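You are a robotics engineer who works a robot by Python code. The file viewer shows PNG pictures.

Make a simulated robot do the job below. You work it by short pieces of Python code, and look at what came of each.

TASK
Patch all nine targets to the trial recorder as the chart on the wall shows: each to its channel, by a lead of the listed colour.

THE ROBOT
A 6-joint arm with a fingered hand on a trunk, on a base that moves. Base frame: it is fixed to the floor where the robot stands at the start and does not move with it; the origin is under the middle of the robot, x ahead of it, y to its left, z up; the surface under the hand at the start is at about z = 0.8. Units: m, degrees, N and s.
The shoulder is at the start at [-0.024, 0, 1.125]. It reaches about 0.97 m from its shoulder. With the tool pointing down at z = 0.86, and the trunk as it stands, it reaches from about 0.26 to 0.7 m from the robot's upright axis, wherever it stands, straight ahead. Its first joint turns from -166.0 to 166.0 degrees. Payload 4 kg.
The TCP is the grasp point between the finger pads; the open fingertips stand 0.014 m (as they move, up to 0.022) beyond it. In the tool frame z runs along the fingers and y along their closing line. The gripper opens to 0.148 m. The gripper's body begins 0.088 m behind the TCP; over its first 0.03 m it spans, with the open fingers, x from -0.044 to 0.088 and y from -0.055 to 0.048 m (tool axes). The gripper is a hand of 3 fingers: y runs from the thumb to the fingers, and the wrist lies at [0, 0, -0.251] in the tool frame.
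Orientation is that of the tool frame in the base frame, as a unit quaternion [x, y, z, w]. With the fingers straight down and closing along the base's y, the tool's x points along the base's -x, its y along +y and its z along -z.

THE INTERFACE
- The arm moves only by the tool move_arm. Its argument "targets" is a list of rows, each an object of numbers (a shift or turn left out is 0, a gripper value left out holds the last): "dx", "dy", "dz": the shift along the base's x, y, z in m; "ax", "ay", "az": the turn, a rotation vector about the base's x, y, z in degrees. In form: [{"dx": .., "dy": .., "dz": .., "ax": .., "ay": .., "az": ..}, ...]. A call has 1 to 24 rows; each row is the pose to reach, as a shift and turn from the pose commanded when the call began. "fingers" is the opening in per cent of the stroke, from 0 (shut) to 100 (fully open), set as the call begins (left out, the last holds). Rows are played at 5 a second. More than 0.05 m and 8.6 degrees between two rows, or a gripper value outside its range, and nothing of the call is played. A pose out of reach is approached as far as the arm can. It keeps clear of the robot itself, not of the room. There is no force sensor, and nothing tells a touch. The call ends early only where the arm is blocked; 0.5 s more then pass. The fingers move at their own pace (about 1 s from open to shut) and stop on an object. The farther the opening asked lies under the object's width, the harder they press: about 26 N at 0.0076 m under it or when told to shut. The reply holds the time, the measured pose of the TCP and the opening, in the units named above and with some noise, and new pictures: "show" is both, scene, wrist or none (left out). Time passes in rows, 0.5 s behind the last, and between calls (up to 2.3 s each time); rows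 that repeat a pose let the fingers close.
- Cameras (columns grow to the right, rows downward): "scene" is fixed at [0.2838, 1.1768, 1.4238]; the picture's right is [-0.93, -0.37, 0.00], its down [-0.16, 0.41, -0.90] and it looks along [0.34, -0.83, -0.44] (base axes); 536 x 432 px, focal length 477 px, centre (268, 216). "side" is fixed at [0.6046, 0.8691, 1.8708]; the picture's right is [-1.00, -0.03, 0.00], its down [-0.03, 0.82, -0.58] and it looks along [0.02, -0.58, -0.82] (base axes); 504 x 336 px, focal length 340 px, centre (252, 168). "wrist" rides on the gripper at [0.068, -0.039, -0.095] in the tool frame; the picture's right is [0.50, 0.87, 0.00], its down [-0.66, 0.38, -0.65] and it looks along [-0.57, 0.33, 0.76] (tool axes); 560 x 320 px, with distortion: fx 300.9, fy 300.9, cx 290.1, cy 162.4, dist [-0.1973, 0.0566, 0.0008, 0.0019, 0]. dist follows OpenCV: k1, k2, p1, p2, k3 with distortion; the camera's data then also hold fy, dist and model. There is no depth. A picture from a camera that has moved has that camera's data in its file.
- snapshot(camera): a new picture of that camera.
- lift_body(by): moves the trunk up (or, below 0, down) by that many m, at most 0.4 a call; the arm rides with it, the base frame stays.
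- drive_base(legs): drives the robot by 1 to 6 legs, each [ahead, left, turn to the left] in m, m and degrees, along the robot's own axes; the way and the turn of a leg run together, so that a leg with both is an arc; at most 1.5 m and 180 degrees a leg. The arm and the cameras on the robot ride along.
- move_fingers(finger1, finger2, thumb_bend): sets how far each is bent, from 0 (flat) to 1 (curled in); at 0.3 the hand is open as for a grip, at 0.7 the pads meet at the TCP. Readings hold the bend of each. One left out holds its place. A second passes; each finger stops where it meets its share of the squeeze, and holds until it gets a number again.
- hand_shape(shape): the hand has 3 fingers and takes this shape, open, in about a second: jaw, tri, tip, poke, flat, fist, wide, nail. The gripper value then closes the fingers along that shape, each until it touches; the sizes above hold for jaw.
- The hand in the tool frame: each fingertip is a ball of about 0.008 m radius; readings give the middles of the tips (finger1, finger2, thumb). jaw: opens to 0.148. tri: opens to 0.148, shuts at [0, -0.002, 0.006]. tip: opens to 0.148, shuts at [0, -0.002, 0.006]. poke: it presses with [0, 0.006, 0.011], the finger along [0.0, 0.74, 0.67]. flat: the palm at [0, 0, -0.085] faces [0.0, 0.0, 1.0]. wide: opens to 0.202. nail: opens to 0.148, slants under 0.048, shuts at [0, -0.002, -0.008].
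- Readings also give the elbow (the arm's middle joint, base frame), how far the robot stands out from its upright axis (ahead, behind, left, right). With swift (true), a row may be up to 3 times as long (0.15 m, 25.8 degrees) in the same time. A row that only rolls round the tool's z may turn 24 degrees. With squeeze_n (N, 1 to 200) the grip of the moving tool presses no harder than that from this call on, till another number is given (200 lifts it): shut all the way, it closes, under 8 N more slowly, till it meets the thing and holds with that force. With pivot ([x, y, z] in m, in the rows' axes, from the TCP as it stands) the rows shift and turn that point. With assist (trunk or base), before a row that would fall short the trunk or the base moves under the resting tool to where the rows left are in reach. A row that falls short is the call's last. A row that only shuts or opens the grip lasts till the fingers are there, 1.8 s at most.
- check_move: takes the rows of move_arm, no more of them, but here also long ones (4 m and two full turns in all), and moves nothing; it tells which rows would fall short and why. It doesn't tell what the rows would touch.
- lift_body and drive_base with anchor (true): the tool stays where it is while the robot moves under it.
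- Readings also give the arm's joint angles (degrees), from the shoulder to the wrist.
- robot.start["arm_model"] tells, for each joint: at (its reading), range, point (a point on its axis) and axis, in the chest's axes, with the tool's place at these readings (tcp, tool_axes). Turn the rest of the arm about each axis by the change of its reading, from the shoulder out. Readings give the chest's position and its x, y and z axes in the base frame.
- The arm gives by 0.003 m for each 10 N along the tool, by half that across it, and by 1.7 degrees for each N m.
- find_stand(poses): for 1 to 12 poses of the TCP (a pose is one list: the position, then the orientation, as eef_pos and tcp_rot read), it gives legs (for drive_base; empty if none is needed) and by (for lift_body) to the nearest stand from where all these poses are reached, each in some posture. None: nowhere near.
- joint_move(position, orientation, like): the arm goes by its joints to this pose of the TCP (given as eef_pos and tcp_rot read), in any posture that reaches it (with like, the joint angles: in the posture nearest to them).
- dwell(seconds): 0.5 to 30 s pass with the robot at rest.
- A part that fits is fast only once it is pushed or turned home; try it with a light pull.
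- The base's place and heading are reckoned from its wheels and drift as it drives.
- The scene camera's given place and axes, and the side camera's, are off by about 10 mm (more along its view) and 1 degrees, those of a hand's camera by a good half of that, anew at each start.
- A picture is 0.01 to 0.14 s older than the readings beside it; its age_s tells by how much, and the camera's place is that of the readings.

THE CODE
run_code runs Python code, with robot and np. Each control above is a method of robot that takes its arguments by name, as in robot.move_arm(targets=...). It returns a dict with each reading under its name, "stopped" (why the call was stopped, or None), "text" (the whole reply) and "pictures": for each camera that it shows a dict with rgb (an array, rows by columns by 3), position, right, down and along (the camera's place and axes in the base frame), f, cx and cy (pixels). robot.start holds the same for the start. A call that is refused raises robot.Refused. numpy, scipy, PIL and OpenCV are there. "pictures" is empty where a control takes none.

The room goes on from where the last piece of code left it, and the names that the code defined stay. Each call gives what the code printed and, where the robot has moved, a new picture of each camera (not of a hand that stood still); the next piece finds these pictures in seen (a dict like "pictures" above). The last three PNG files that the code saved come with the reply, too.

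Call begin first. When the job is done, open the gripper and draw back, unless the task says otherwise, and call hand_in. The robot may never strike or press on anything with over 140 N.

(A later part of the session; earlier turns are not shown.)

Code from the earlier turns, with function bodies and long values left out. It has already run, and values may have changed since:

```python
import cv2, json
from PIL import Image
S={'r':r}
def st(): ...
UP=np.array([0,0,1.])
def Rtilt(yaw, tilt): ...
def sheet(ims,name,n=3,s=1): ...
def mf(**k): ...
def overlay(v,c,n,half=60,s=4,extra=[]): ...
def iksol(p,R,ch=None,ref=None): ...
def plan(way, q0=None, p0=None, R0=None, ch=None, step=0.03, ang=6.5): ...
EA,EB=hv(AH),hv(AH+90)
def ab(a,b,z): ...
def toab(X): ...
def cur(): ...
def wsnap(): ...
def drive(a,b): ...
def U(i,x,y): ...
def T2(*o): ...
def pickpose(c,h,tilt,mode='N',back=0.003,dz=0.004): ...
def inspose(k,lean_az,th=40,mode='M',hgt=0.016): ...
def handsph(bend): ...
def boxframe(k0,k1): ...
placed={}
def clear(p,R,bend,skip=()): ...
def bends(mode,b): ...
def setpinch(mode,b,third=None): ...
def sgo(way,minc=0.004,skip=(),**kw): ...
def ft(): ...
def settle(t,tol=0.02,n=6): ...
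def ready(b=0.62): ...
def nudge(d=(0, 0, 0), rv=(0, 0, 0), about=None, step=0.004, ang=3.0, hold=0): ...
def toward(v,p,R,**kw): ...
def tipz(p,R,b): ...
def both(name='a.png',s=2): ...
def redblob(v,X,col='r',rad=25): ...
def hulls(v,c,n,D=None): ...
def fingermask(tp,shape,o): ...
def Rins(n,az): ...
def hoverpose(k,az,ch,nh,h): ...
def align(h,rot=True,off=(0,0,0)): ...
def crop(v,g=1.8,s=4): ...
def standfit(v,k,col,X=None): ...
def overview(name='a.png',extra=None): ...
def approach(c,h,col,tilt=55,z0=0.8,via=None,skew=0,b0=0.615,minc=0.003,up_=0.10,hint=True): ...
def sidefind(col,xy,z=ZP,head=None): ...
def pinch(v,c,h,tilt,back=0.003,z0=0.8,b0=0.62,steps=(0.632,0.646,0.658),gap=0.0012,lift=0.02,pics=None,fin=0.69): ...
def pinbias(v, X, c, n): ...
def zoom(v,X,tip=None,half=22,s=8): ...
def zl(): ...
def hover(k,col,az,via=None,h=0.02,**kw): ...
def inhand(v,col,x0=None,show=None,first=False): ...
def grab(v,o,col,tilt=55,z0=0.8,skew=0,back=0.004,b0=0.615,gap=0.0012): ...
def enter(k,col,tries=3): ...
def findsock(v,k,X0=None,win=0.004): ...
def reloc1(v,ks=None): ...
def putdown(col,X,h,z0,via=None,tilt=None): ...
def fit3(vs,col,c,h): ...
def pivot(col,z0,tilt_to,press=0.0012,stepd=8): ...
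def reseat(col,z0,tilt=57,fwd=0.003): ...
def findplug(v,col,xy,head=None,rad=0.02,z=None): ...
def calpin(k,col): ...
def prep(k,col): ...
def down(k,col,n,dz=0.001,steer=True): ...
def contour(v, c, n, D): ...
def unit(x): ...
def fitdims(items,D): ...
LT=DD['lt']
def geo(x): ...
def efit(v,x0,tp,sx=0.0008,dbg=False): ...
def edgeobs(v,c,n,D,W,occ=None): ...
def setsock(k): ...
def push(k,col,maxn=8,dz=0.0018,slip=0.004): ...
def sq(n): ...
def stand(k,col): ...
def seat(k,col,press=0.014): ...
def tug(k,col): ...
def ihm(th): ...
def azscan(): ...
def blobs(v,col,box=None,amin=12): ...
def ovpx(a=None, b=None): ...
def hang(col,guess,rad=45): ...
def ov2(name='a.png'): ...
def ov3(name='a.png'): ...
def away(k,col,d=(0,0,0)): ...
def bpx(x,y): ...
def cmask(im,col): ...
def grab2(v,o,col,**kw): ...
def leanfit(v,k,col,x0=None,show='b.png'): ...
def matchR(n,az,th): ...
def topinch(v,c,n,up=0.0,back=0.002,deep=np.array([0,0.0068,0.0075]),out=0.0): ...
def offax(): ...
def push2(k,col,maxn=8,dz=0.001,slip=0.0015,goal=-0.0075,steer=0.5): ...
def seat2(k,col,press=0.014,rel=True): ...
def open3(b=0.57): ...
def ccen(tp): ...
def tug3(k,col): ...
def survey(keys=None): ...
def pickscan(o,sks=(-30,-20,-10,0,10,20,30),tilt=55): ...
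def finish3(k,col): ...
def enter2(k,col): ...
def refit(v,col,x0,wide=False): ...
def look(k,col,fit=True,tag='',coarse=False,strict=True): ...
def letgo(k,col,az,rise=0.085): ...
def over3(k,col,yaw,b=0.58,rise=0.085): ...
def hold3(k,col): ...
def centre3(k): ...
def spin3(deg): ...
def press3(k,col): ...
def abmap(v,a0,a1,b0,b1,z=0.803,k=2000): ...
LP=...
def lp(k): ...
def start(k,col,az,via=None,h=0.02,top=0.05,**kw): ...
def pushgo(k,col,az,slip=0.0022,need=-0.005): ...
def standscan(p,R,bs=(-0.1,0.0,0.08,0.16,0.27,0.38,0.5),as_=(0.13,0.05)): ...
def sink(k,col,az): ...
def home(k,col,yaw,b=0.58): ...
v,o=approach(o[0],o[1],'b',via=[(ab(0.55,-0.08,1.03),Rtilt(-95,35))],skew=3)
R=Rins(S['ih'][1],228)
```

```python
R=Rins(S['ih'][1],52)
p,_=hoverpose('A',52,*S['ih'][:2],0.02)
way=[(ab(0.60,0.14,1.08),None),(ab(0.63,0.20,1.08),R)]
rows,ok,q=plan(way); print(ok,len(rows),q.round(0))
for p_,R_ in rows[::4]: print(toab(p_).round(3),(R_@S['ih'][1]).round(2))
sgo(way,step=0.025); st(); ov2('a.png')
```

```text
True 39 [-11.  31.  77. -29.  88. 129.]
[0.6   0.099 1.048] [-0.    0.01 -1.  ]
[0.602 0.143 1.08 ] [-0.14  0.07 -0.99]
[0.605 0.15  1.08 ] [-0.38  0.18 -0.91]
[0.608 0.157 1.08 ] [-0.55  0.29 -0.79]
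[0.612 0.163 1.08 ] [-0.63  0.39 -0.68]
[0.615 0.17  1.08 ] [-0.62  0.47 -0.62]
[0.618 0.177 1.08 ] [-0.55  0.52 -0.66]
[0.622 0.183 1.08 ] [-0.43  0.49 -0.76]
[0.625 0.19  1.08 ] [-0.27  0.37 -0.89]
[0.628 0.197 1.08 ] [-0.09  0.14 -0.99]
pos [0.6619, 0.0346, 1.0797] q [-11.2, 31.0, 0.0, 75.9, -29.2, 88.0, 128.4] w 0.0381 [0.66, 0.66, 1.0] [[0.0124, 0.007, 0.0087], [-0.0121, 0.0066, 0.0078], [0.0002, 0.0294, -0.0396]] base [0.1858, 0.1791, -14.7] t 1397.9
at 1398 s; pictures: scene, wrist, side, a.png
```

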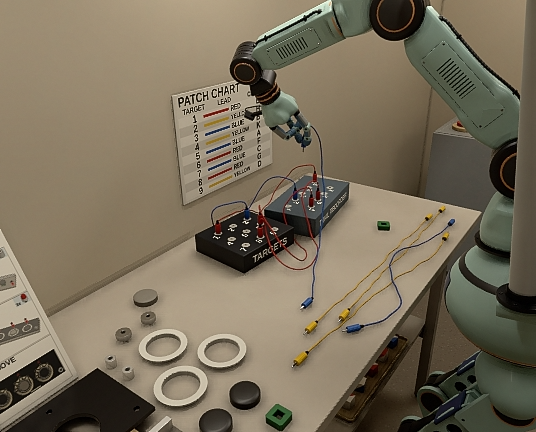

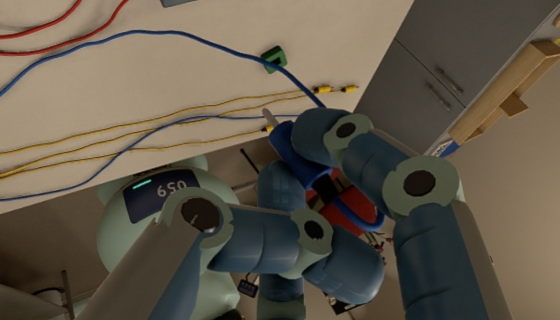

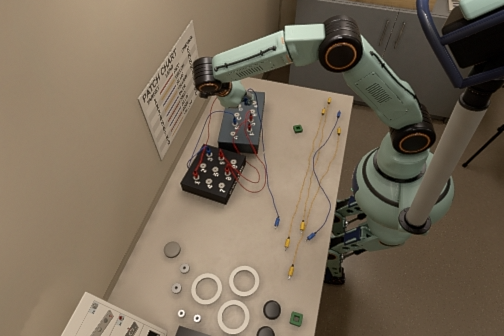

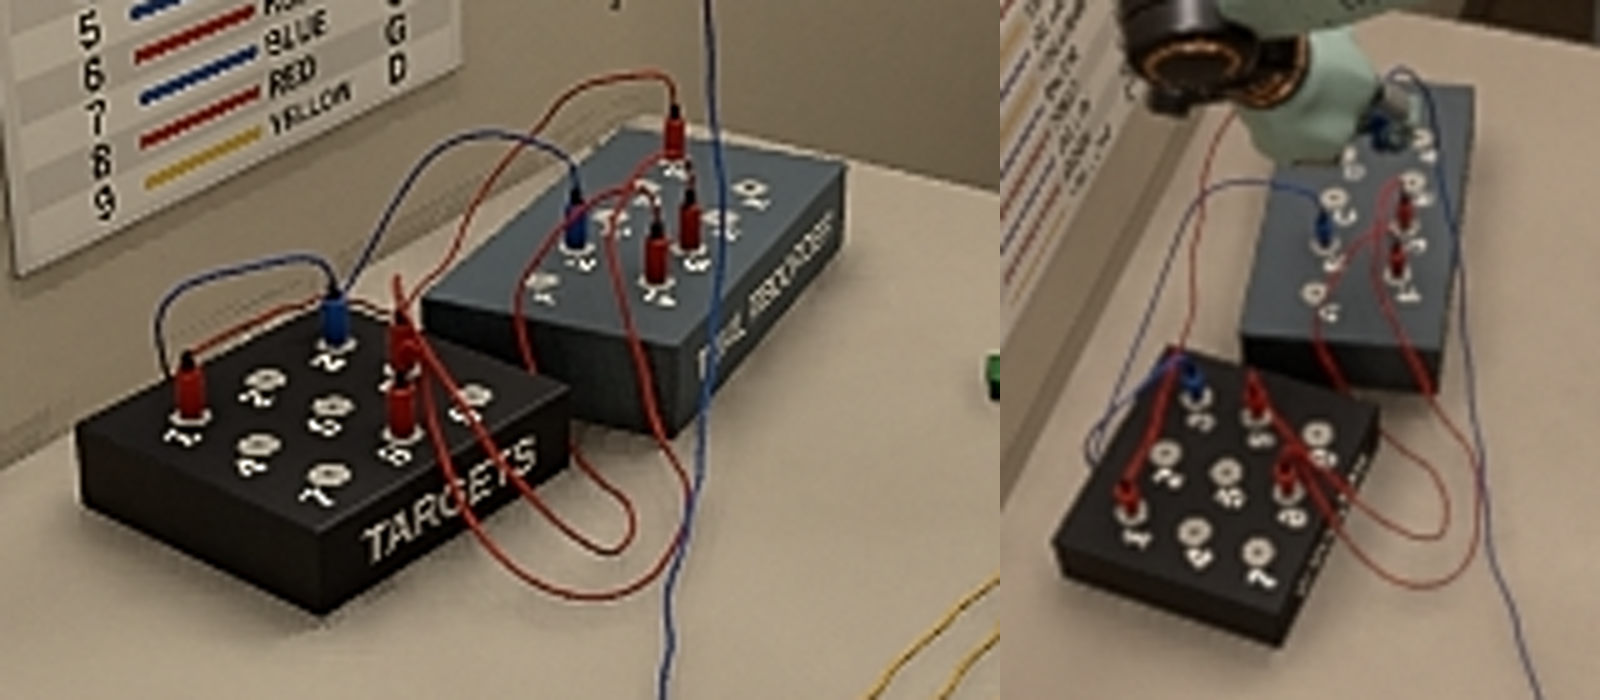

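```python
p,R=hoverpose('A',52,*S['ih'][:2],0.02)
off=EA*0.02+EB*0.012
sgo([(p+off+UP*0.14,R),(p+off+UP*0.03,R)],step=0.015); st(); ov2('a.png')
v=wsnap(); Image.fromarray(cv2.resize(v['rgb'],None,fx=2,fy=2)).save('b.png')
```

```text
pos [0.7402, 0.0052, 0.9449] q [-8.7, 53.6, 0.0, 55.4, -30.0, 84.8, 127.8] w 0.038 [0.66, 0.66, 1.0] [[0.0124, 0.007, 0.0087], [-0.0121, 0.0066, 0.0078], [0.0002, 0.0294, -0.0396]] base [0.1858, 0.1791, -14.7] t 1402.0
at 1403 s; pictures: scene, wrist, side, a.png, b.png
```

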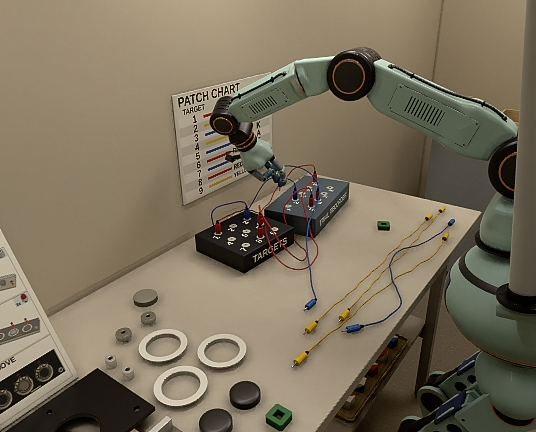

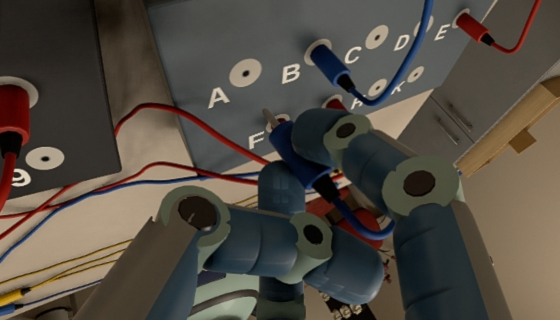

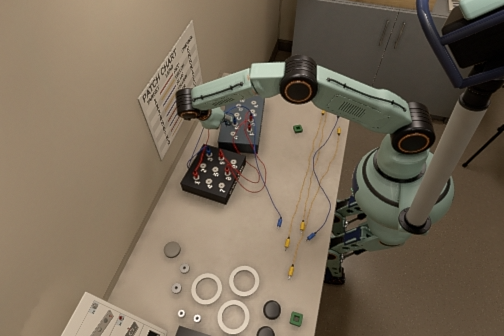

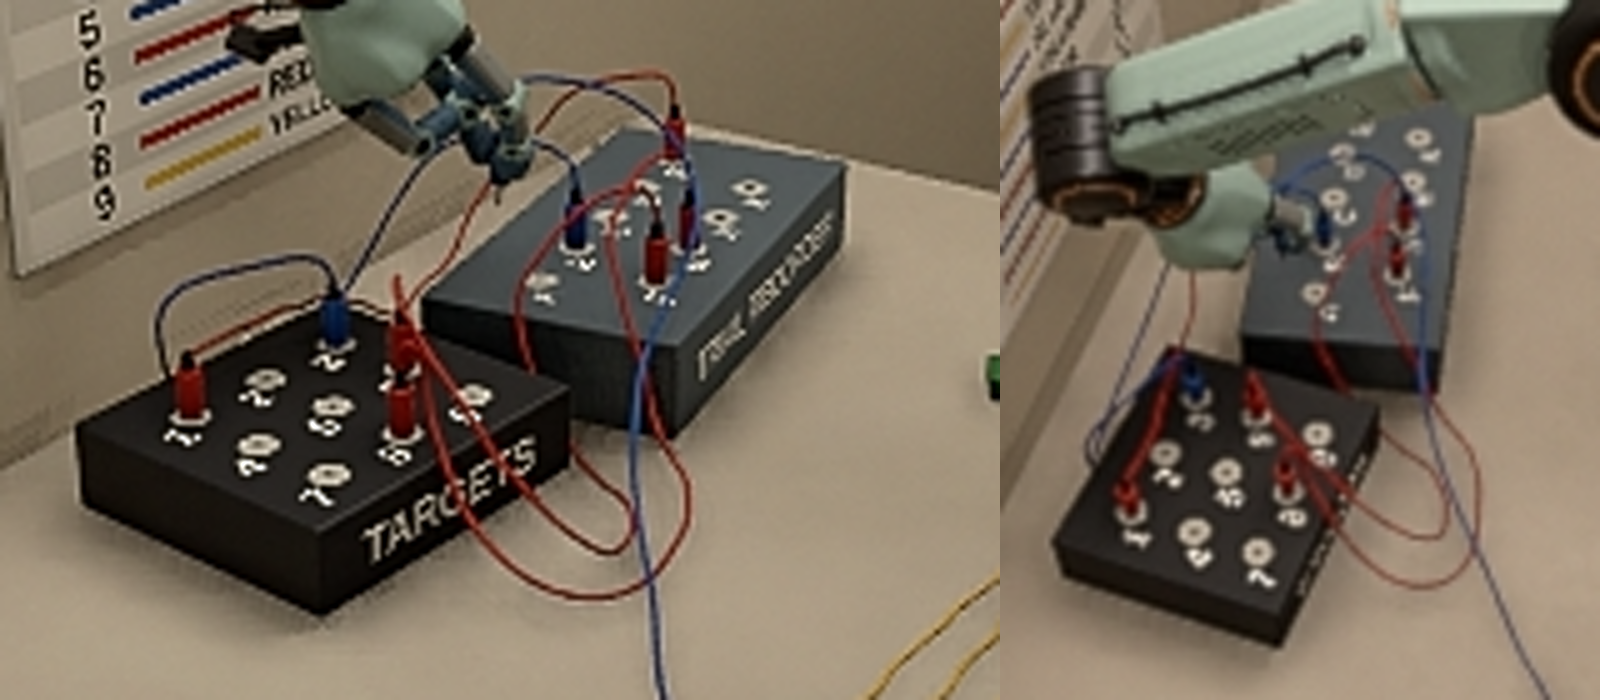

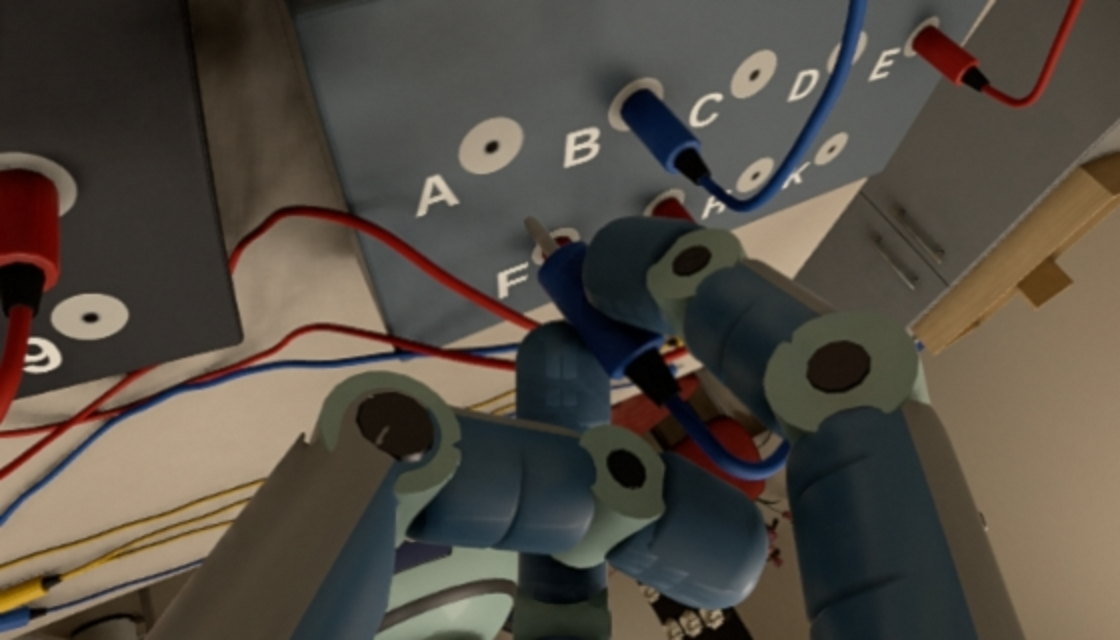

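```python
p,R=hoverpose('A',52,*S['ih'][:2],0.02)
start('A','b',52,via=[(p+off*0.7+UP*0.003,R)],h=0.02,top=0)
enter2('A','b')
```

```text
insert clearance {'rbox': 0.0154}
pos [0.7178, -0.0014, 0.9169] q [-8.0, 51.8, 0.0, 64.0, -30.8, 78.4, 130.7] w 0.0382 [0.66, 0.66, 1.0] [[0.0124, 0.007, 0.0087], [-0.0121, 0.0066, 0.0078], [0.0002, 0.0294, -0.0396]] base [0.1858, 0.1791, -14.7] t 1404.6
reloc 5 [2.8 2.5 0. ]
hover far -0.3 side -3.3 h 18.6 | tilt [0.8 5. ] ih [ 1.3  8.5 13.6] [39.3 -0.6] 42 / 42 disc 72
(np.float64(4.7), np.float64(3.0), np.float64(24.5))
13mm far -0.9 side 0.3 h 12.6 | tilt [3.8 6.4] ih [ 1.4  8.6 13.4] [42.1  1.1] 40 / 42 disc 72
8mm far 1.8 side -0.7 h 8.4 | tilt [-2.9 -0.6] ih [ 1.1  8.5 14. ] [40.2 -0.8] 42 / 42 disc 72
6mm far -0.0 side 0.1 h 6.9 | tilt [ 0.1 -0.1] ih [ 1.2  8.5 13.8] [40.  -0.6] 38 / 41 disc 68
3mm far 0.6 side 1.4 h 2.4 | tilt [0.4 0.1] ih [ 1.3  8.6 13.7] [40.3 -0.5] 37 / 37 disc 70
down far -0.1 side 0.2 h 1.3 | tilt [0.3 0.1] ih [ 1.2  8.6 13.8] [40.3 -0.5] 37 / 41 disc 70
down far 0.5 side 0.2 h -0.1 | tilt [ 0.  -0.1] ih [ 1.2  8.6 13.8] [39.9 -0.7] 36 / 42 disc 69
down far 1.5 side 0.2 h -1.7 | tilt [-0.1 -0.2] ih [ 1.1  8.6 13.9] [39.7 -0.7] 37 / 42 disc 69
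(np.float64(5.0), np.float64(3.2), np.float64(24.5))
at 1409 s; pictures: scene, wrist, side, b.png, a.png
```

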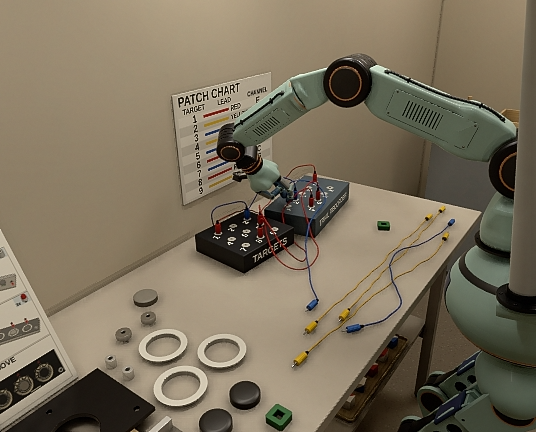

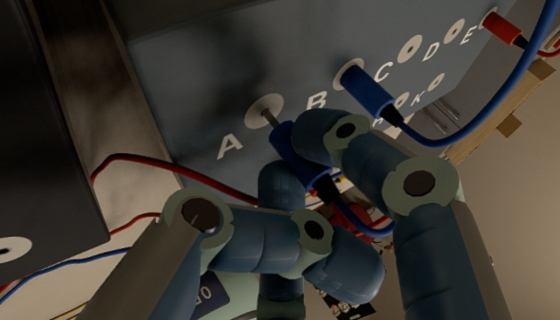

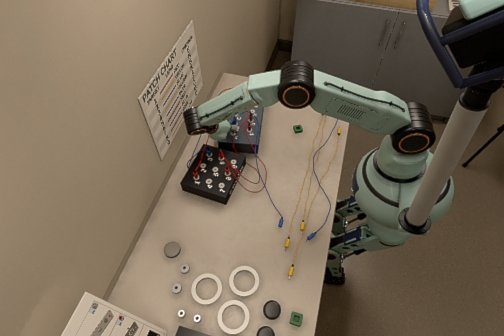

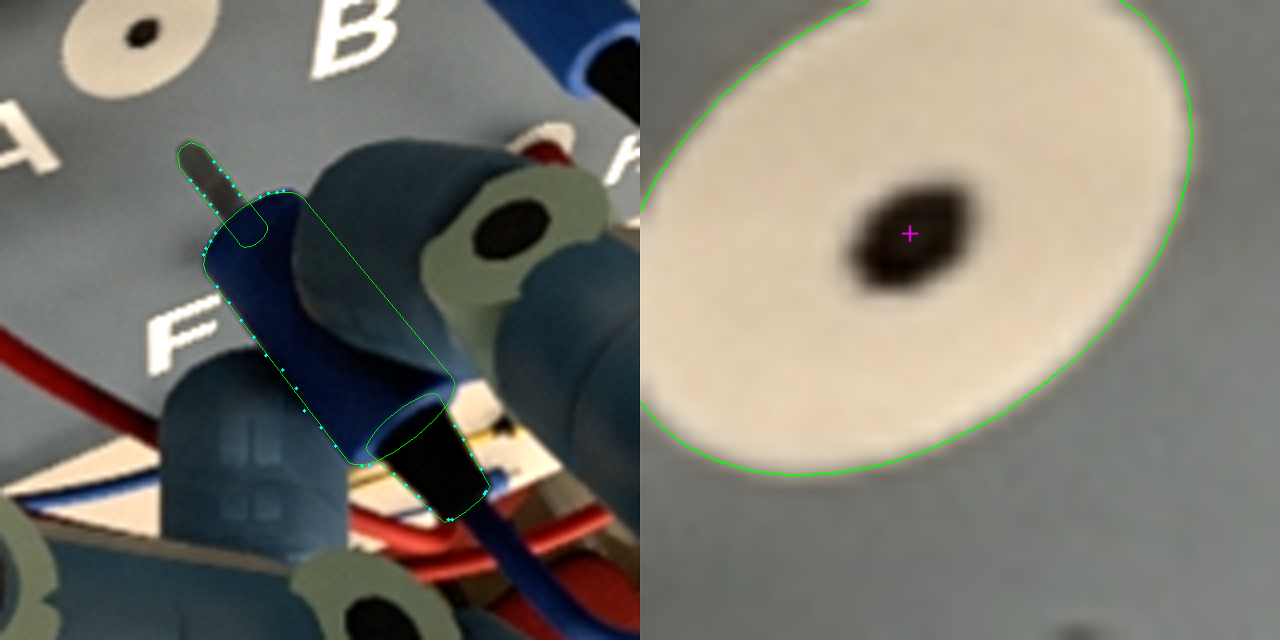

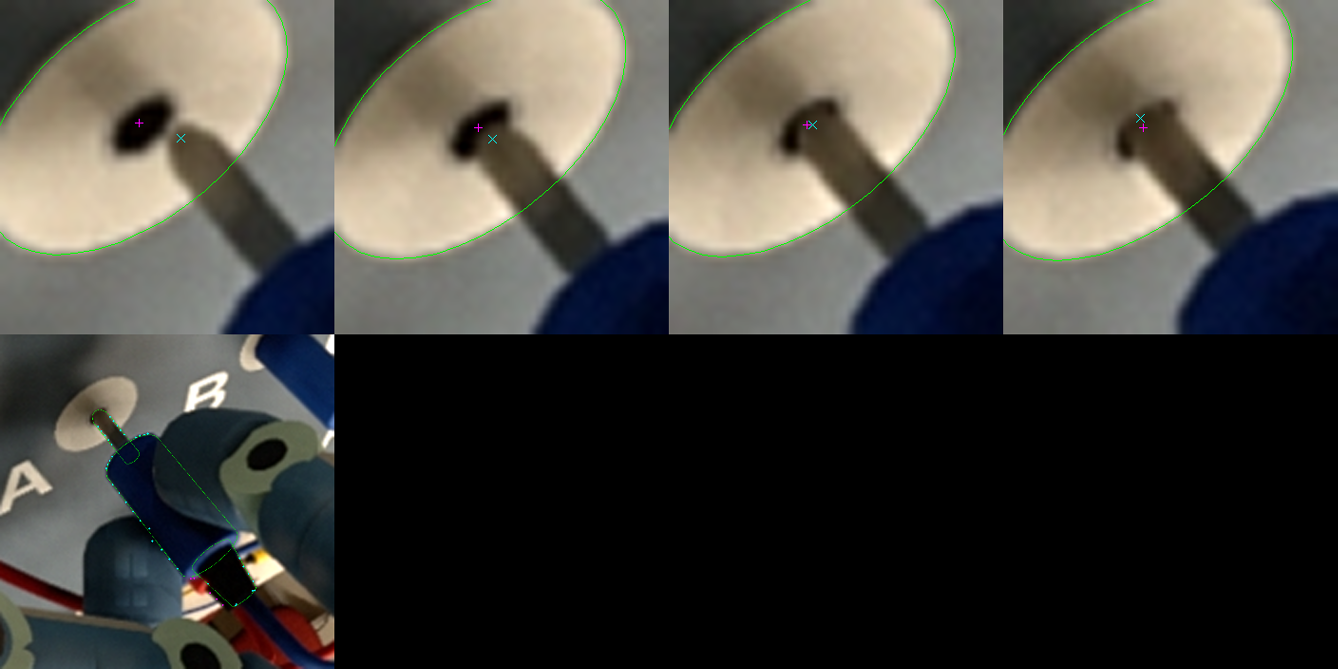

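```python
sink('A','b',52)
```

```text
down far 0.9 side 0.3 h -1.8 | tilt [-1.9 -0.9] ih [ 1.1  8.9 13.9] [38.1 -1.8] 36 / 41 disc 69
down far 1.9 side 0.0 h -2.7 | tilt [-3.7 -1.1] ih [ 1.7  8.7 12.9] [37.  -3.2] 35 / 40 disc 69
down far 1.7 side -0.0 h -2.8 | tilt [-4.3 -1.2] ih [ 1.6  8.9 13.2] [36.6 -3.5] 36 / 41 disc 69
push far 2.0 side 0.0 h -3.1 | tilt [-4.9 -1.6] ih [ 1.7  8.9 12.9] [35.8 -3.8] 37 / 42 disc 69
    hand down 0.5 of 1.0; off/along/sep 4.1 2.5 22.9
push far 2.2 side -0.0 h -4.2 | tilt [-4.4 -2.1] ih [ 1.5  9.3 13.2] [35.8 -3.3] 37 / 42 disc 67
    hand down 1.4 of 2.0; off/along/sep 4.2 3.3 23.0
push far 0.3 side 0.0 h -4.5 | tilt [-0.9 -1.2] ih [ 1.8  9.6 12.3] [38.6 -0.9] 37 / 41 disc 68
    hand down 2.1 of 3.0; off/along/sep 4.0 2.5 23.8
push far 1.5 side 0.0 h -5.4 | tilt [-3.3 -2.4] ih [ 1.6  9.4 13. ] [36.2 -2.2] 36 / 40 disc 67
    hand down 2.9 of 4.0; off/along/sep 4.1 3.3 23.8
push far 1.4 side -0.0 h -7.0 | tilt [-1.7 -1.8] ih [ 1.1  9.8 13.7] [37.6 -1.3] 36 / 40 disc 61
    hand down 4.5 of 5.0; off/along/sep 4.9 3.5 23.8
lean 10.4 toward az -158 depth 7.3
at 1420 s; pictures: scene, wrist, side, a.png, b.png, c.png
```

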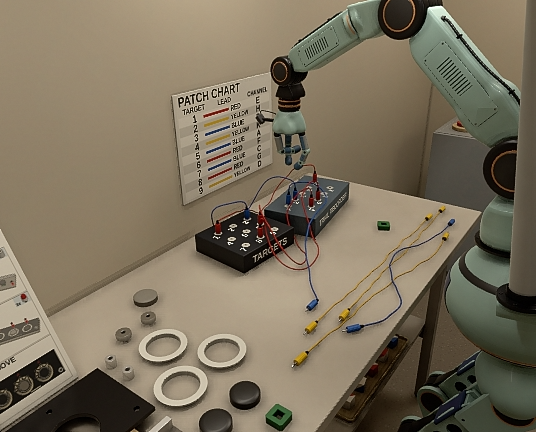

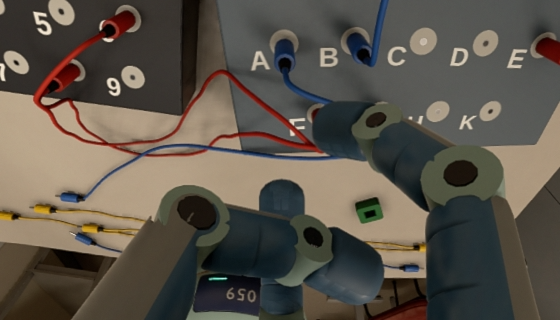

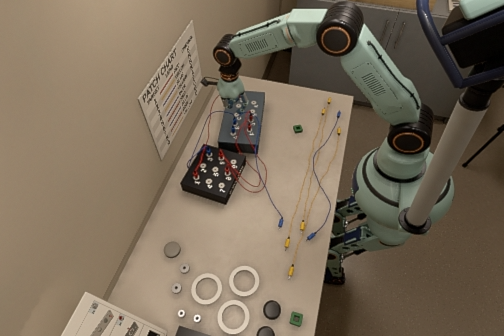

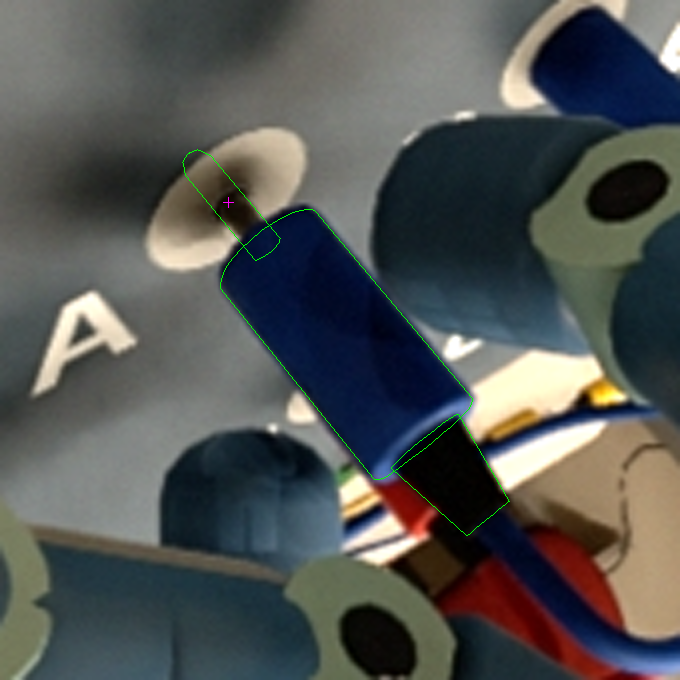

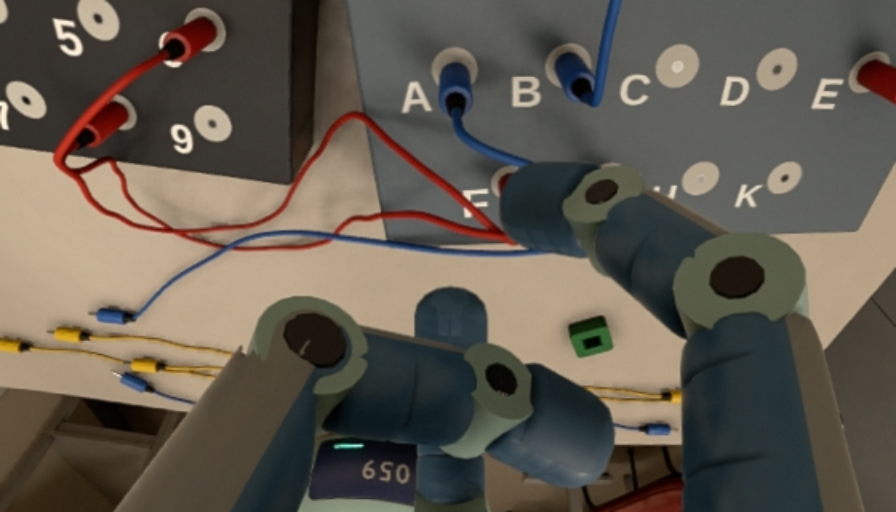

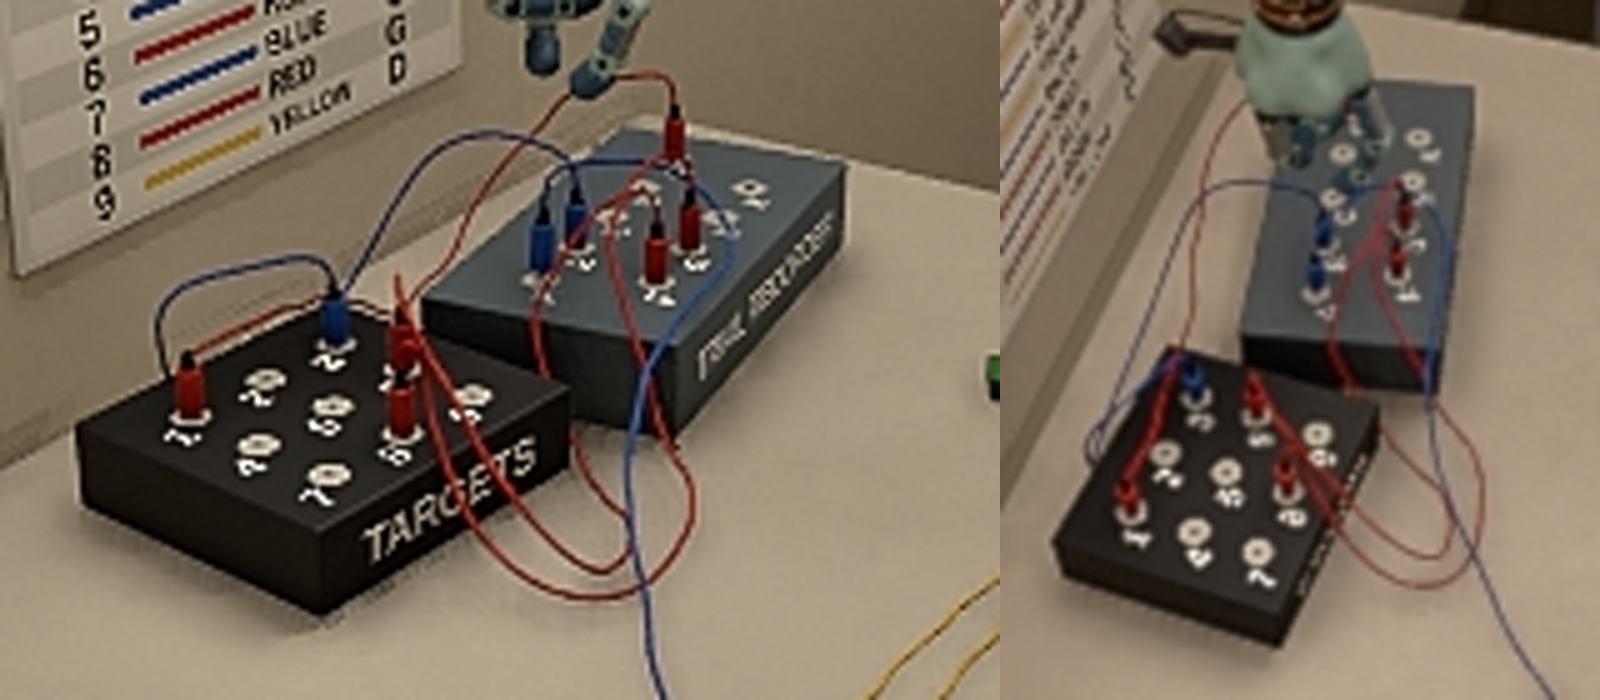

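```python
over3('A','b',48,0.60)
```

```text
{'B': 0.0084, 'F': 0.023}
reloc 3 [-1.6 -1.5  0. ]
lean 4.1 toward az -164 depth 6.8
at 1428 s; pictures: scene, wrist, side, b.png, c.png
```

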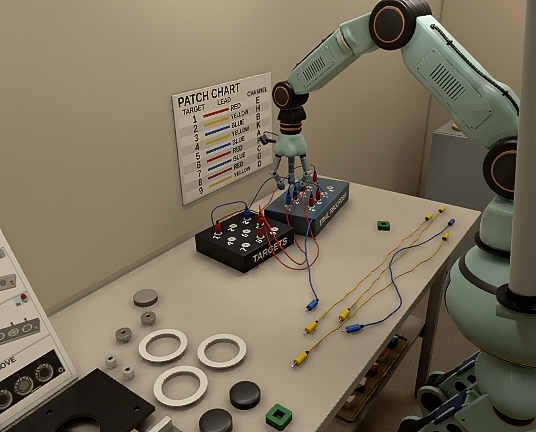

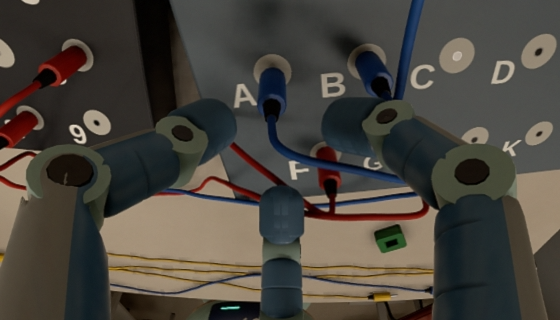

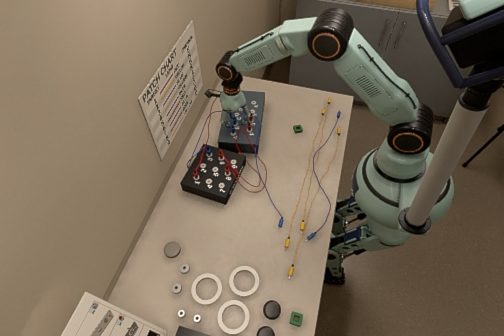

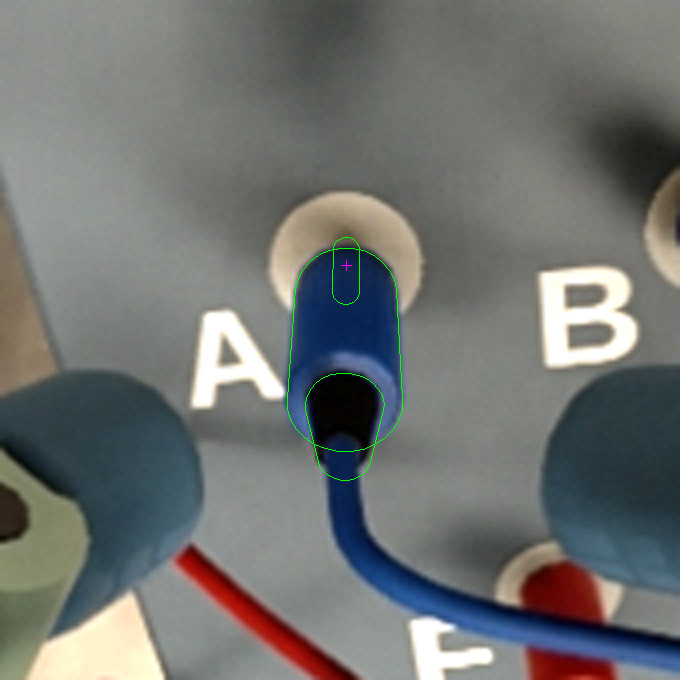

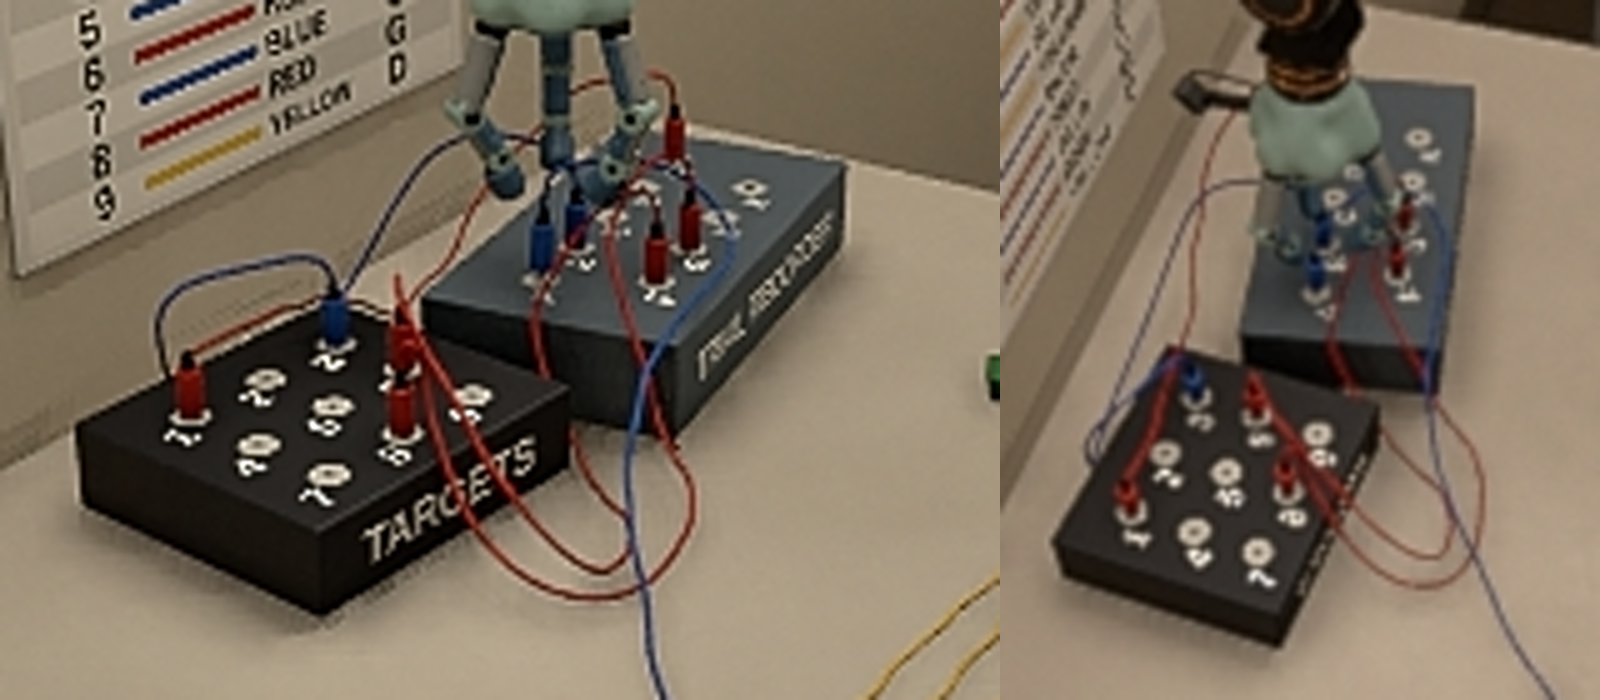

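```python
mf(finger1=0.63,finger2=0.63,thumb_bend=0.63)
v=wsnap(); S['lf']=(v,)+leanfit(v,'A','b',S['lf'][3])
hold3('A','b'); v=wsnap(); Image.fromarray(cv2.resize(v['rgb'][20:280,130:450],None,fx=3,fy=3)).save('b.png')
```

```text
lean 4.3 toward az -165 depth 6.8
[0.69, 0.68, 0.7] [[0.0076, 0.0049, 0.0069], [-0.0081, 0.0051, 0.0073], [0.0001, -0.0086, 0.0067]]
hold at [-4.1 -1.5 42.4]
at 1436 s; pictures: scene, wrist, side, b.png
```

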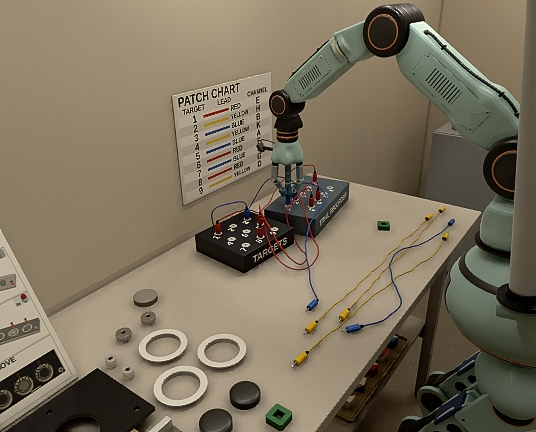

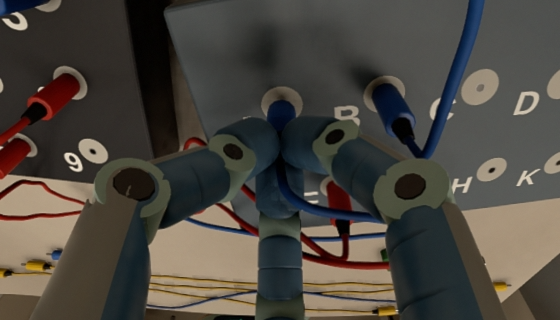

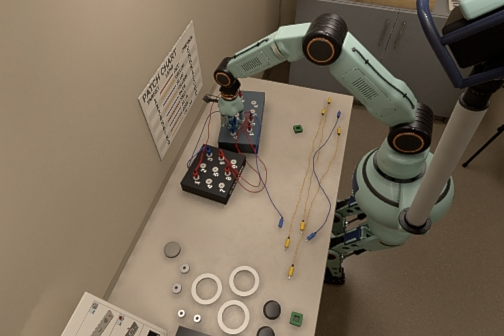

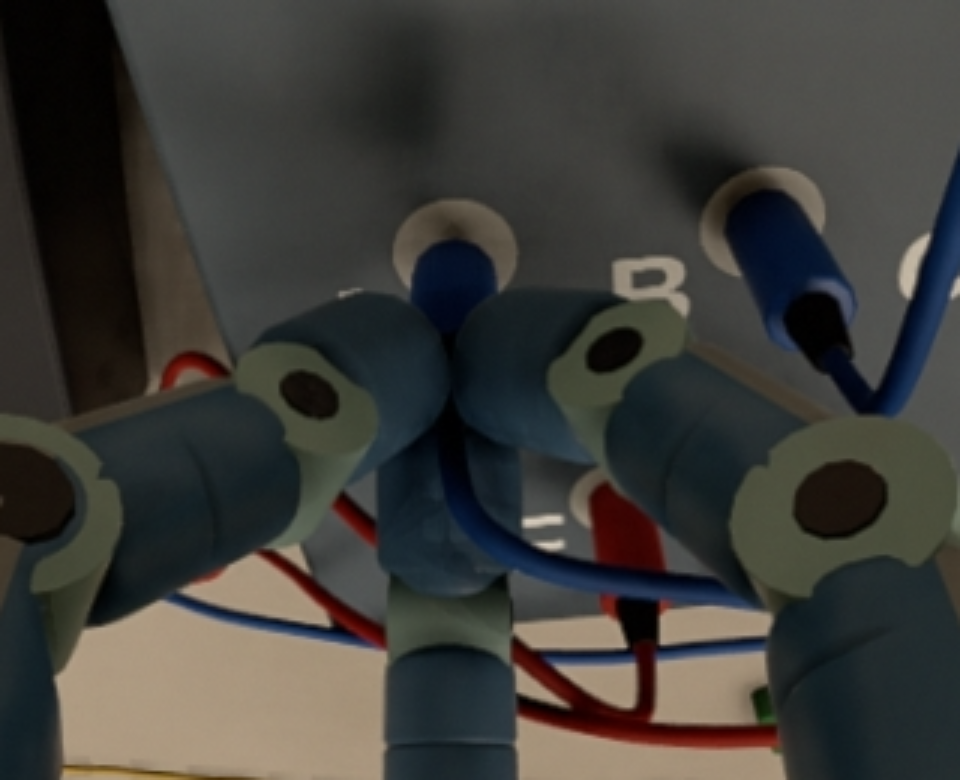

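```python
finish3('A','b')
```

```text
moved [1.4, 3.4, 6.4, 9.5, 10.1, 10.9, 10.5] tips end at 31.9
[0.69, 0.68, 0.7] [[0.0078, 0.0054, 0.0064], [-0.0087, 0.006, 0.006], [0.0005, -0.0072, 0.006]]
gap 0.00175
[0.66, 0.66, 0.67] [[0.0138, 0.0081, 0.006], [-0.0152, 0.0077, 0.0056], [-0.0007, -0.0136, 0.0057]]
[0.67, 0.66, 0.66] [[0.0125, 0.0071, 0.0055], [-0.0133, 0.007, 0.0055], [-0.0007, -0.0136, 0.0057]]
gap after pull 0.00225
at 1456 s; pictures: scene, wrist, side, b.png, a.png
```

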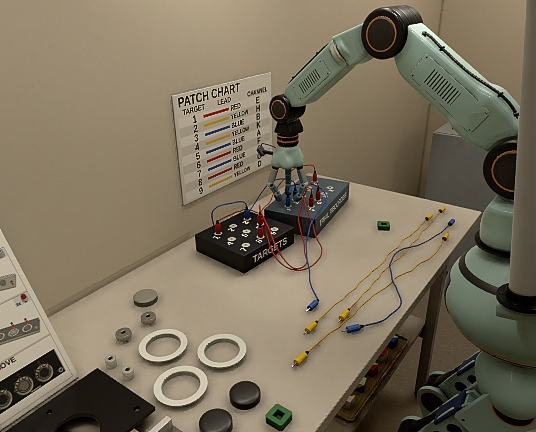

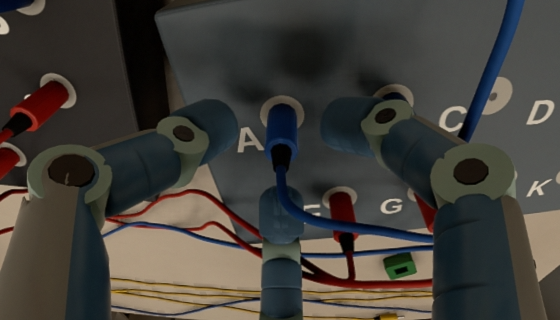

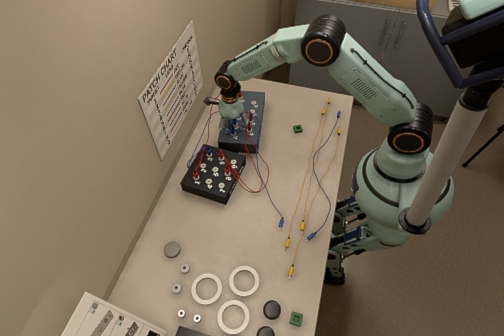

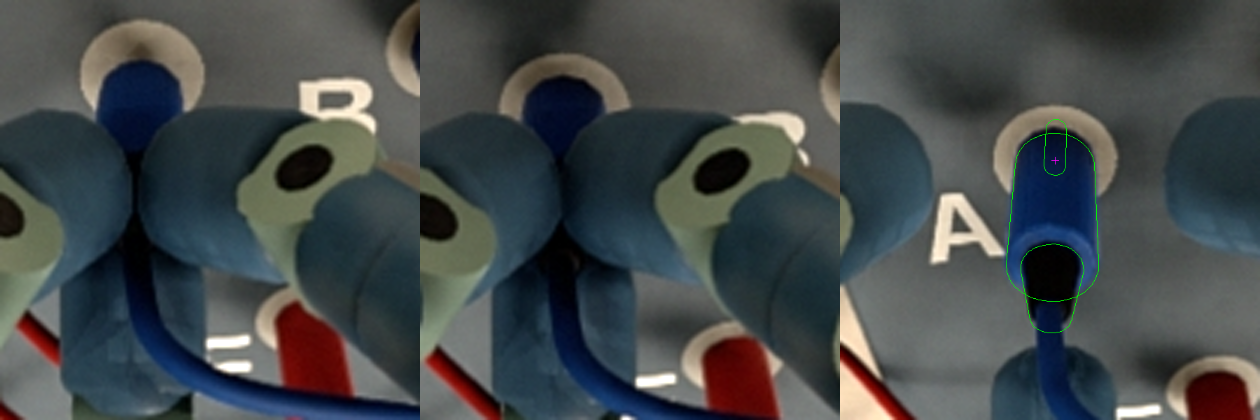

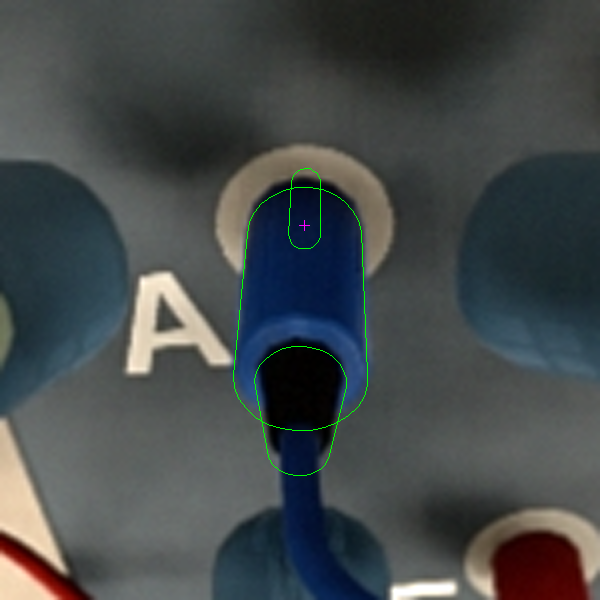

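```python
def flush(k,v=None,gaps=(0,0.001,0.002),show='a.png'):
    v=v or wsnap(); X=findsock(v,k,S['X0'])
    if X is None: X=S['X0']
    q=dict(v); q['rgb']=np.clip(v['rgb']*2.2,0,255).astype(np.uint8)
    ims=[overlay(q,X+UP*(0.0135+g),-UP,half=55,s=5,extra=[X]) for g in gaps]
    sheet(ims,show,3,1.0)
print(LT); flush('A')
```

```text
0.02763001366044781
at 1456 s; pictures: a.png
```

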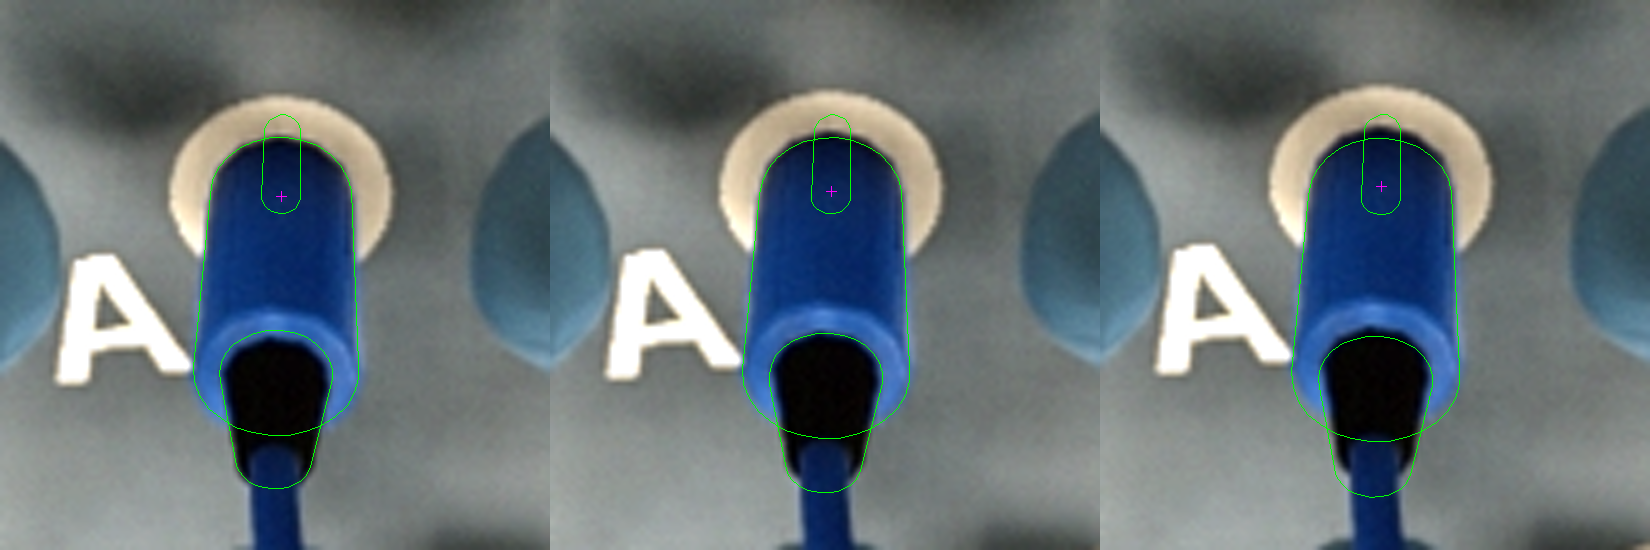

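```python
placed['A']='b'; nudge(UP*0.06,step=0.008); nudge(UP*0.07,step=0.015); ov3('c.png')
print(LP)
```

```text
{'b1L': (0.458, 0.467, 87), 'b1R': (0.57, -0.167, -93), 'r1L': (0.419, 0.463, 76), 'r1R': (0.412, -0.182, -104), 'y1L': (0.386, 0.537, 75), 'y1R': (0.359, -0.107, -107), 'y2L': (0.35, 0.459, 77), 'y2R': (0.345, -0.187, -104), 'y3L': (0.354, 0.631, 73), 'y3R': (0.28, -0.005, -98), 'b2L': (0.312, 0.492, 39), 'b2R': (0.293, -0.105, -107)}
at 1459 s; pictures: scene, wrist, side, c.png
```

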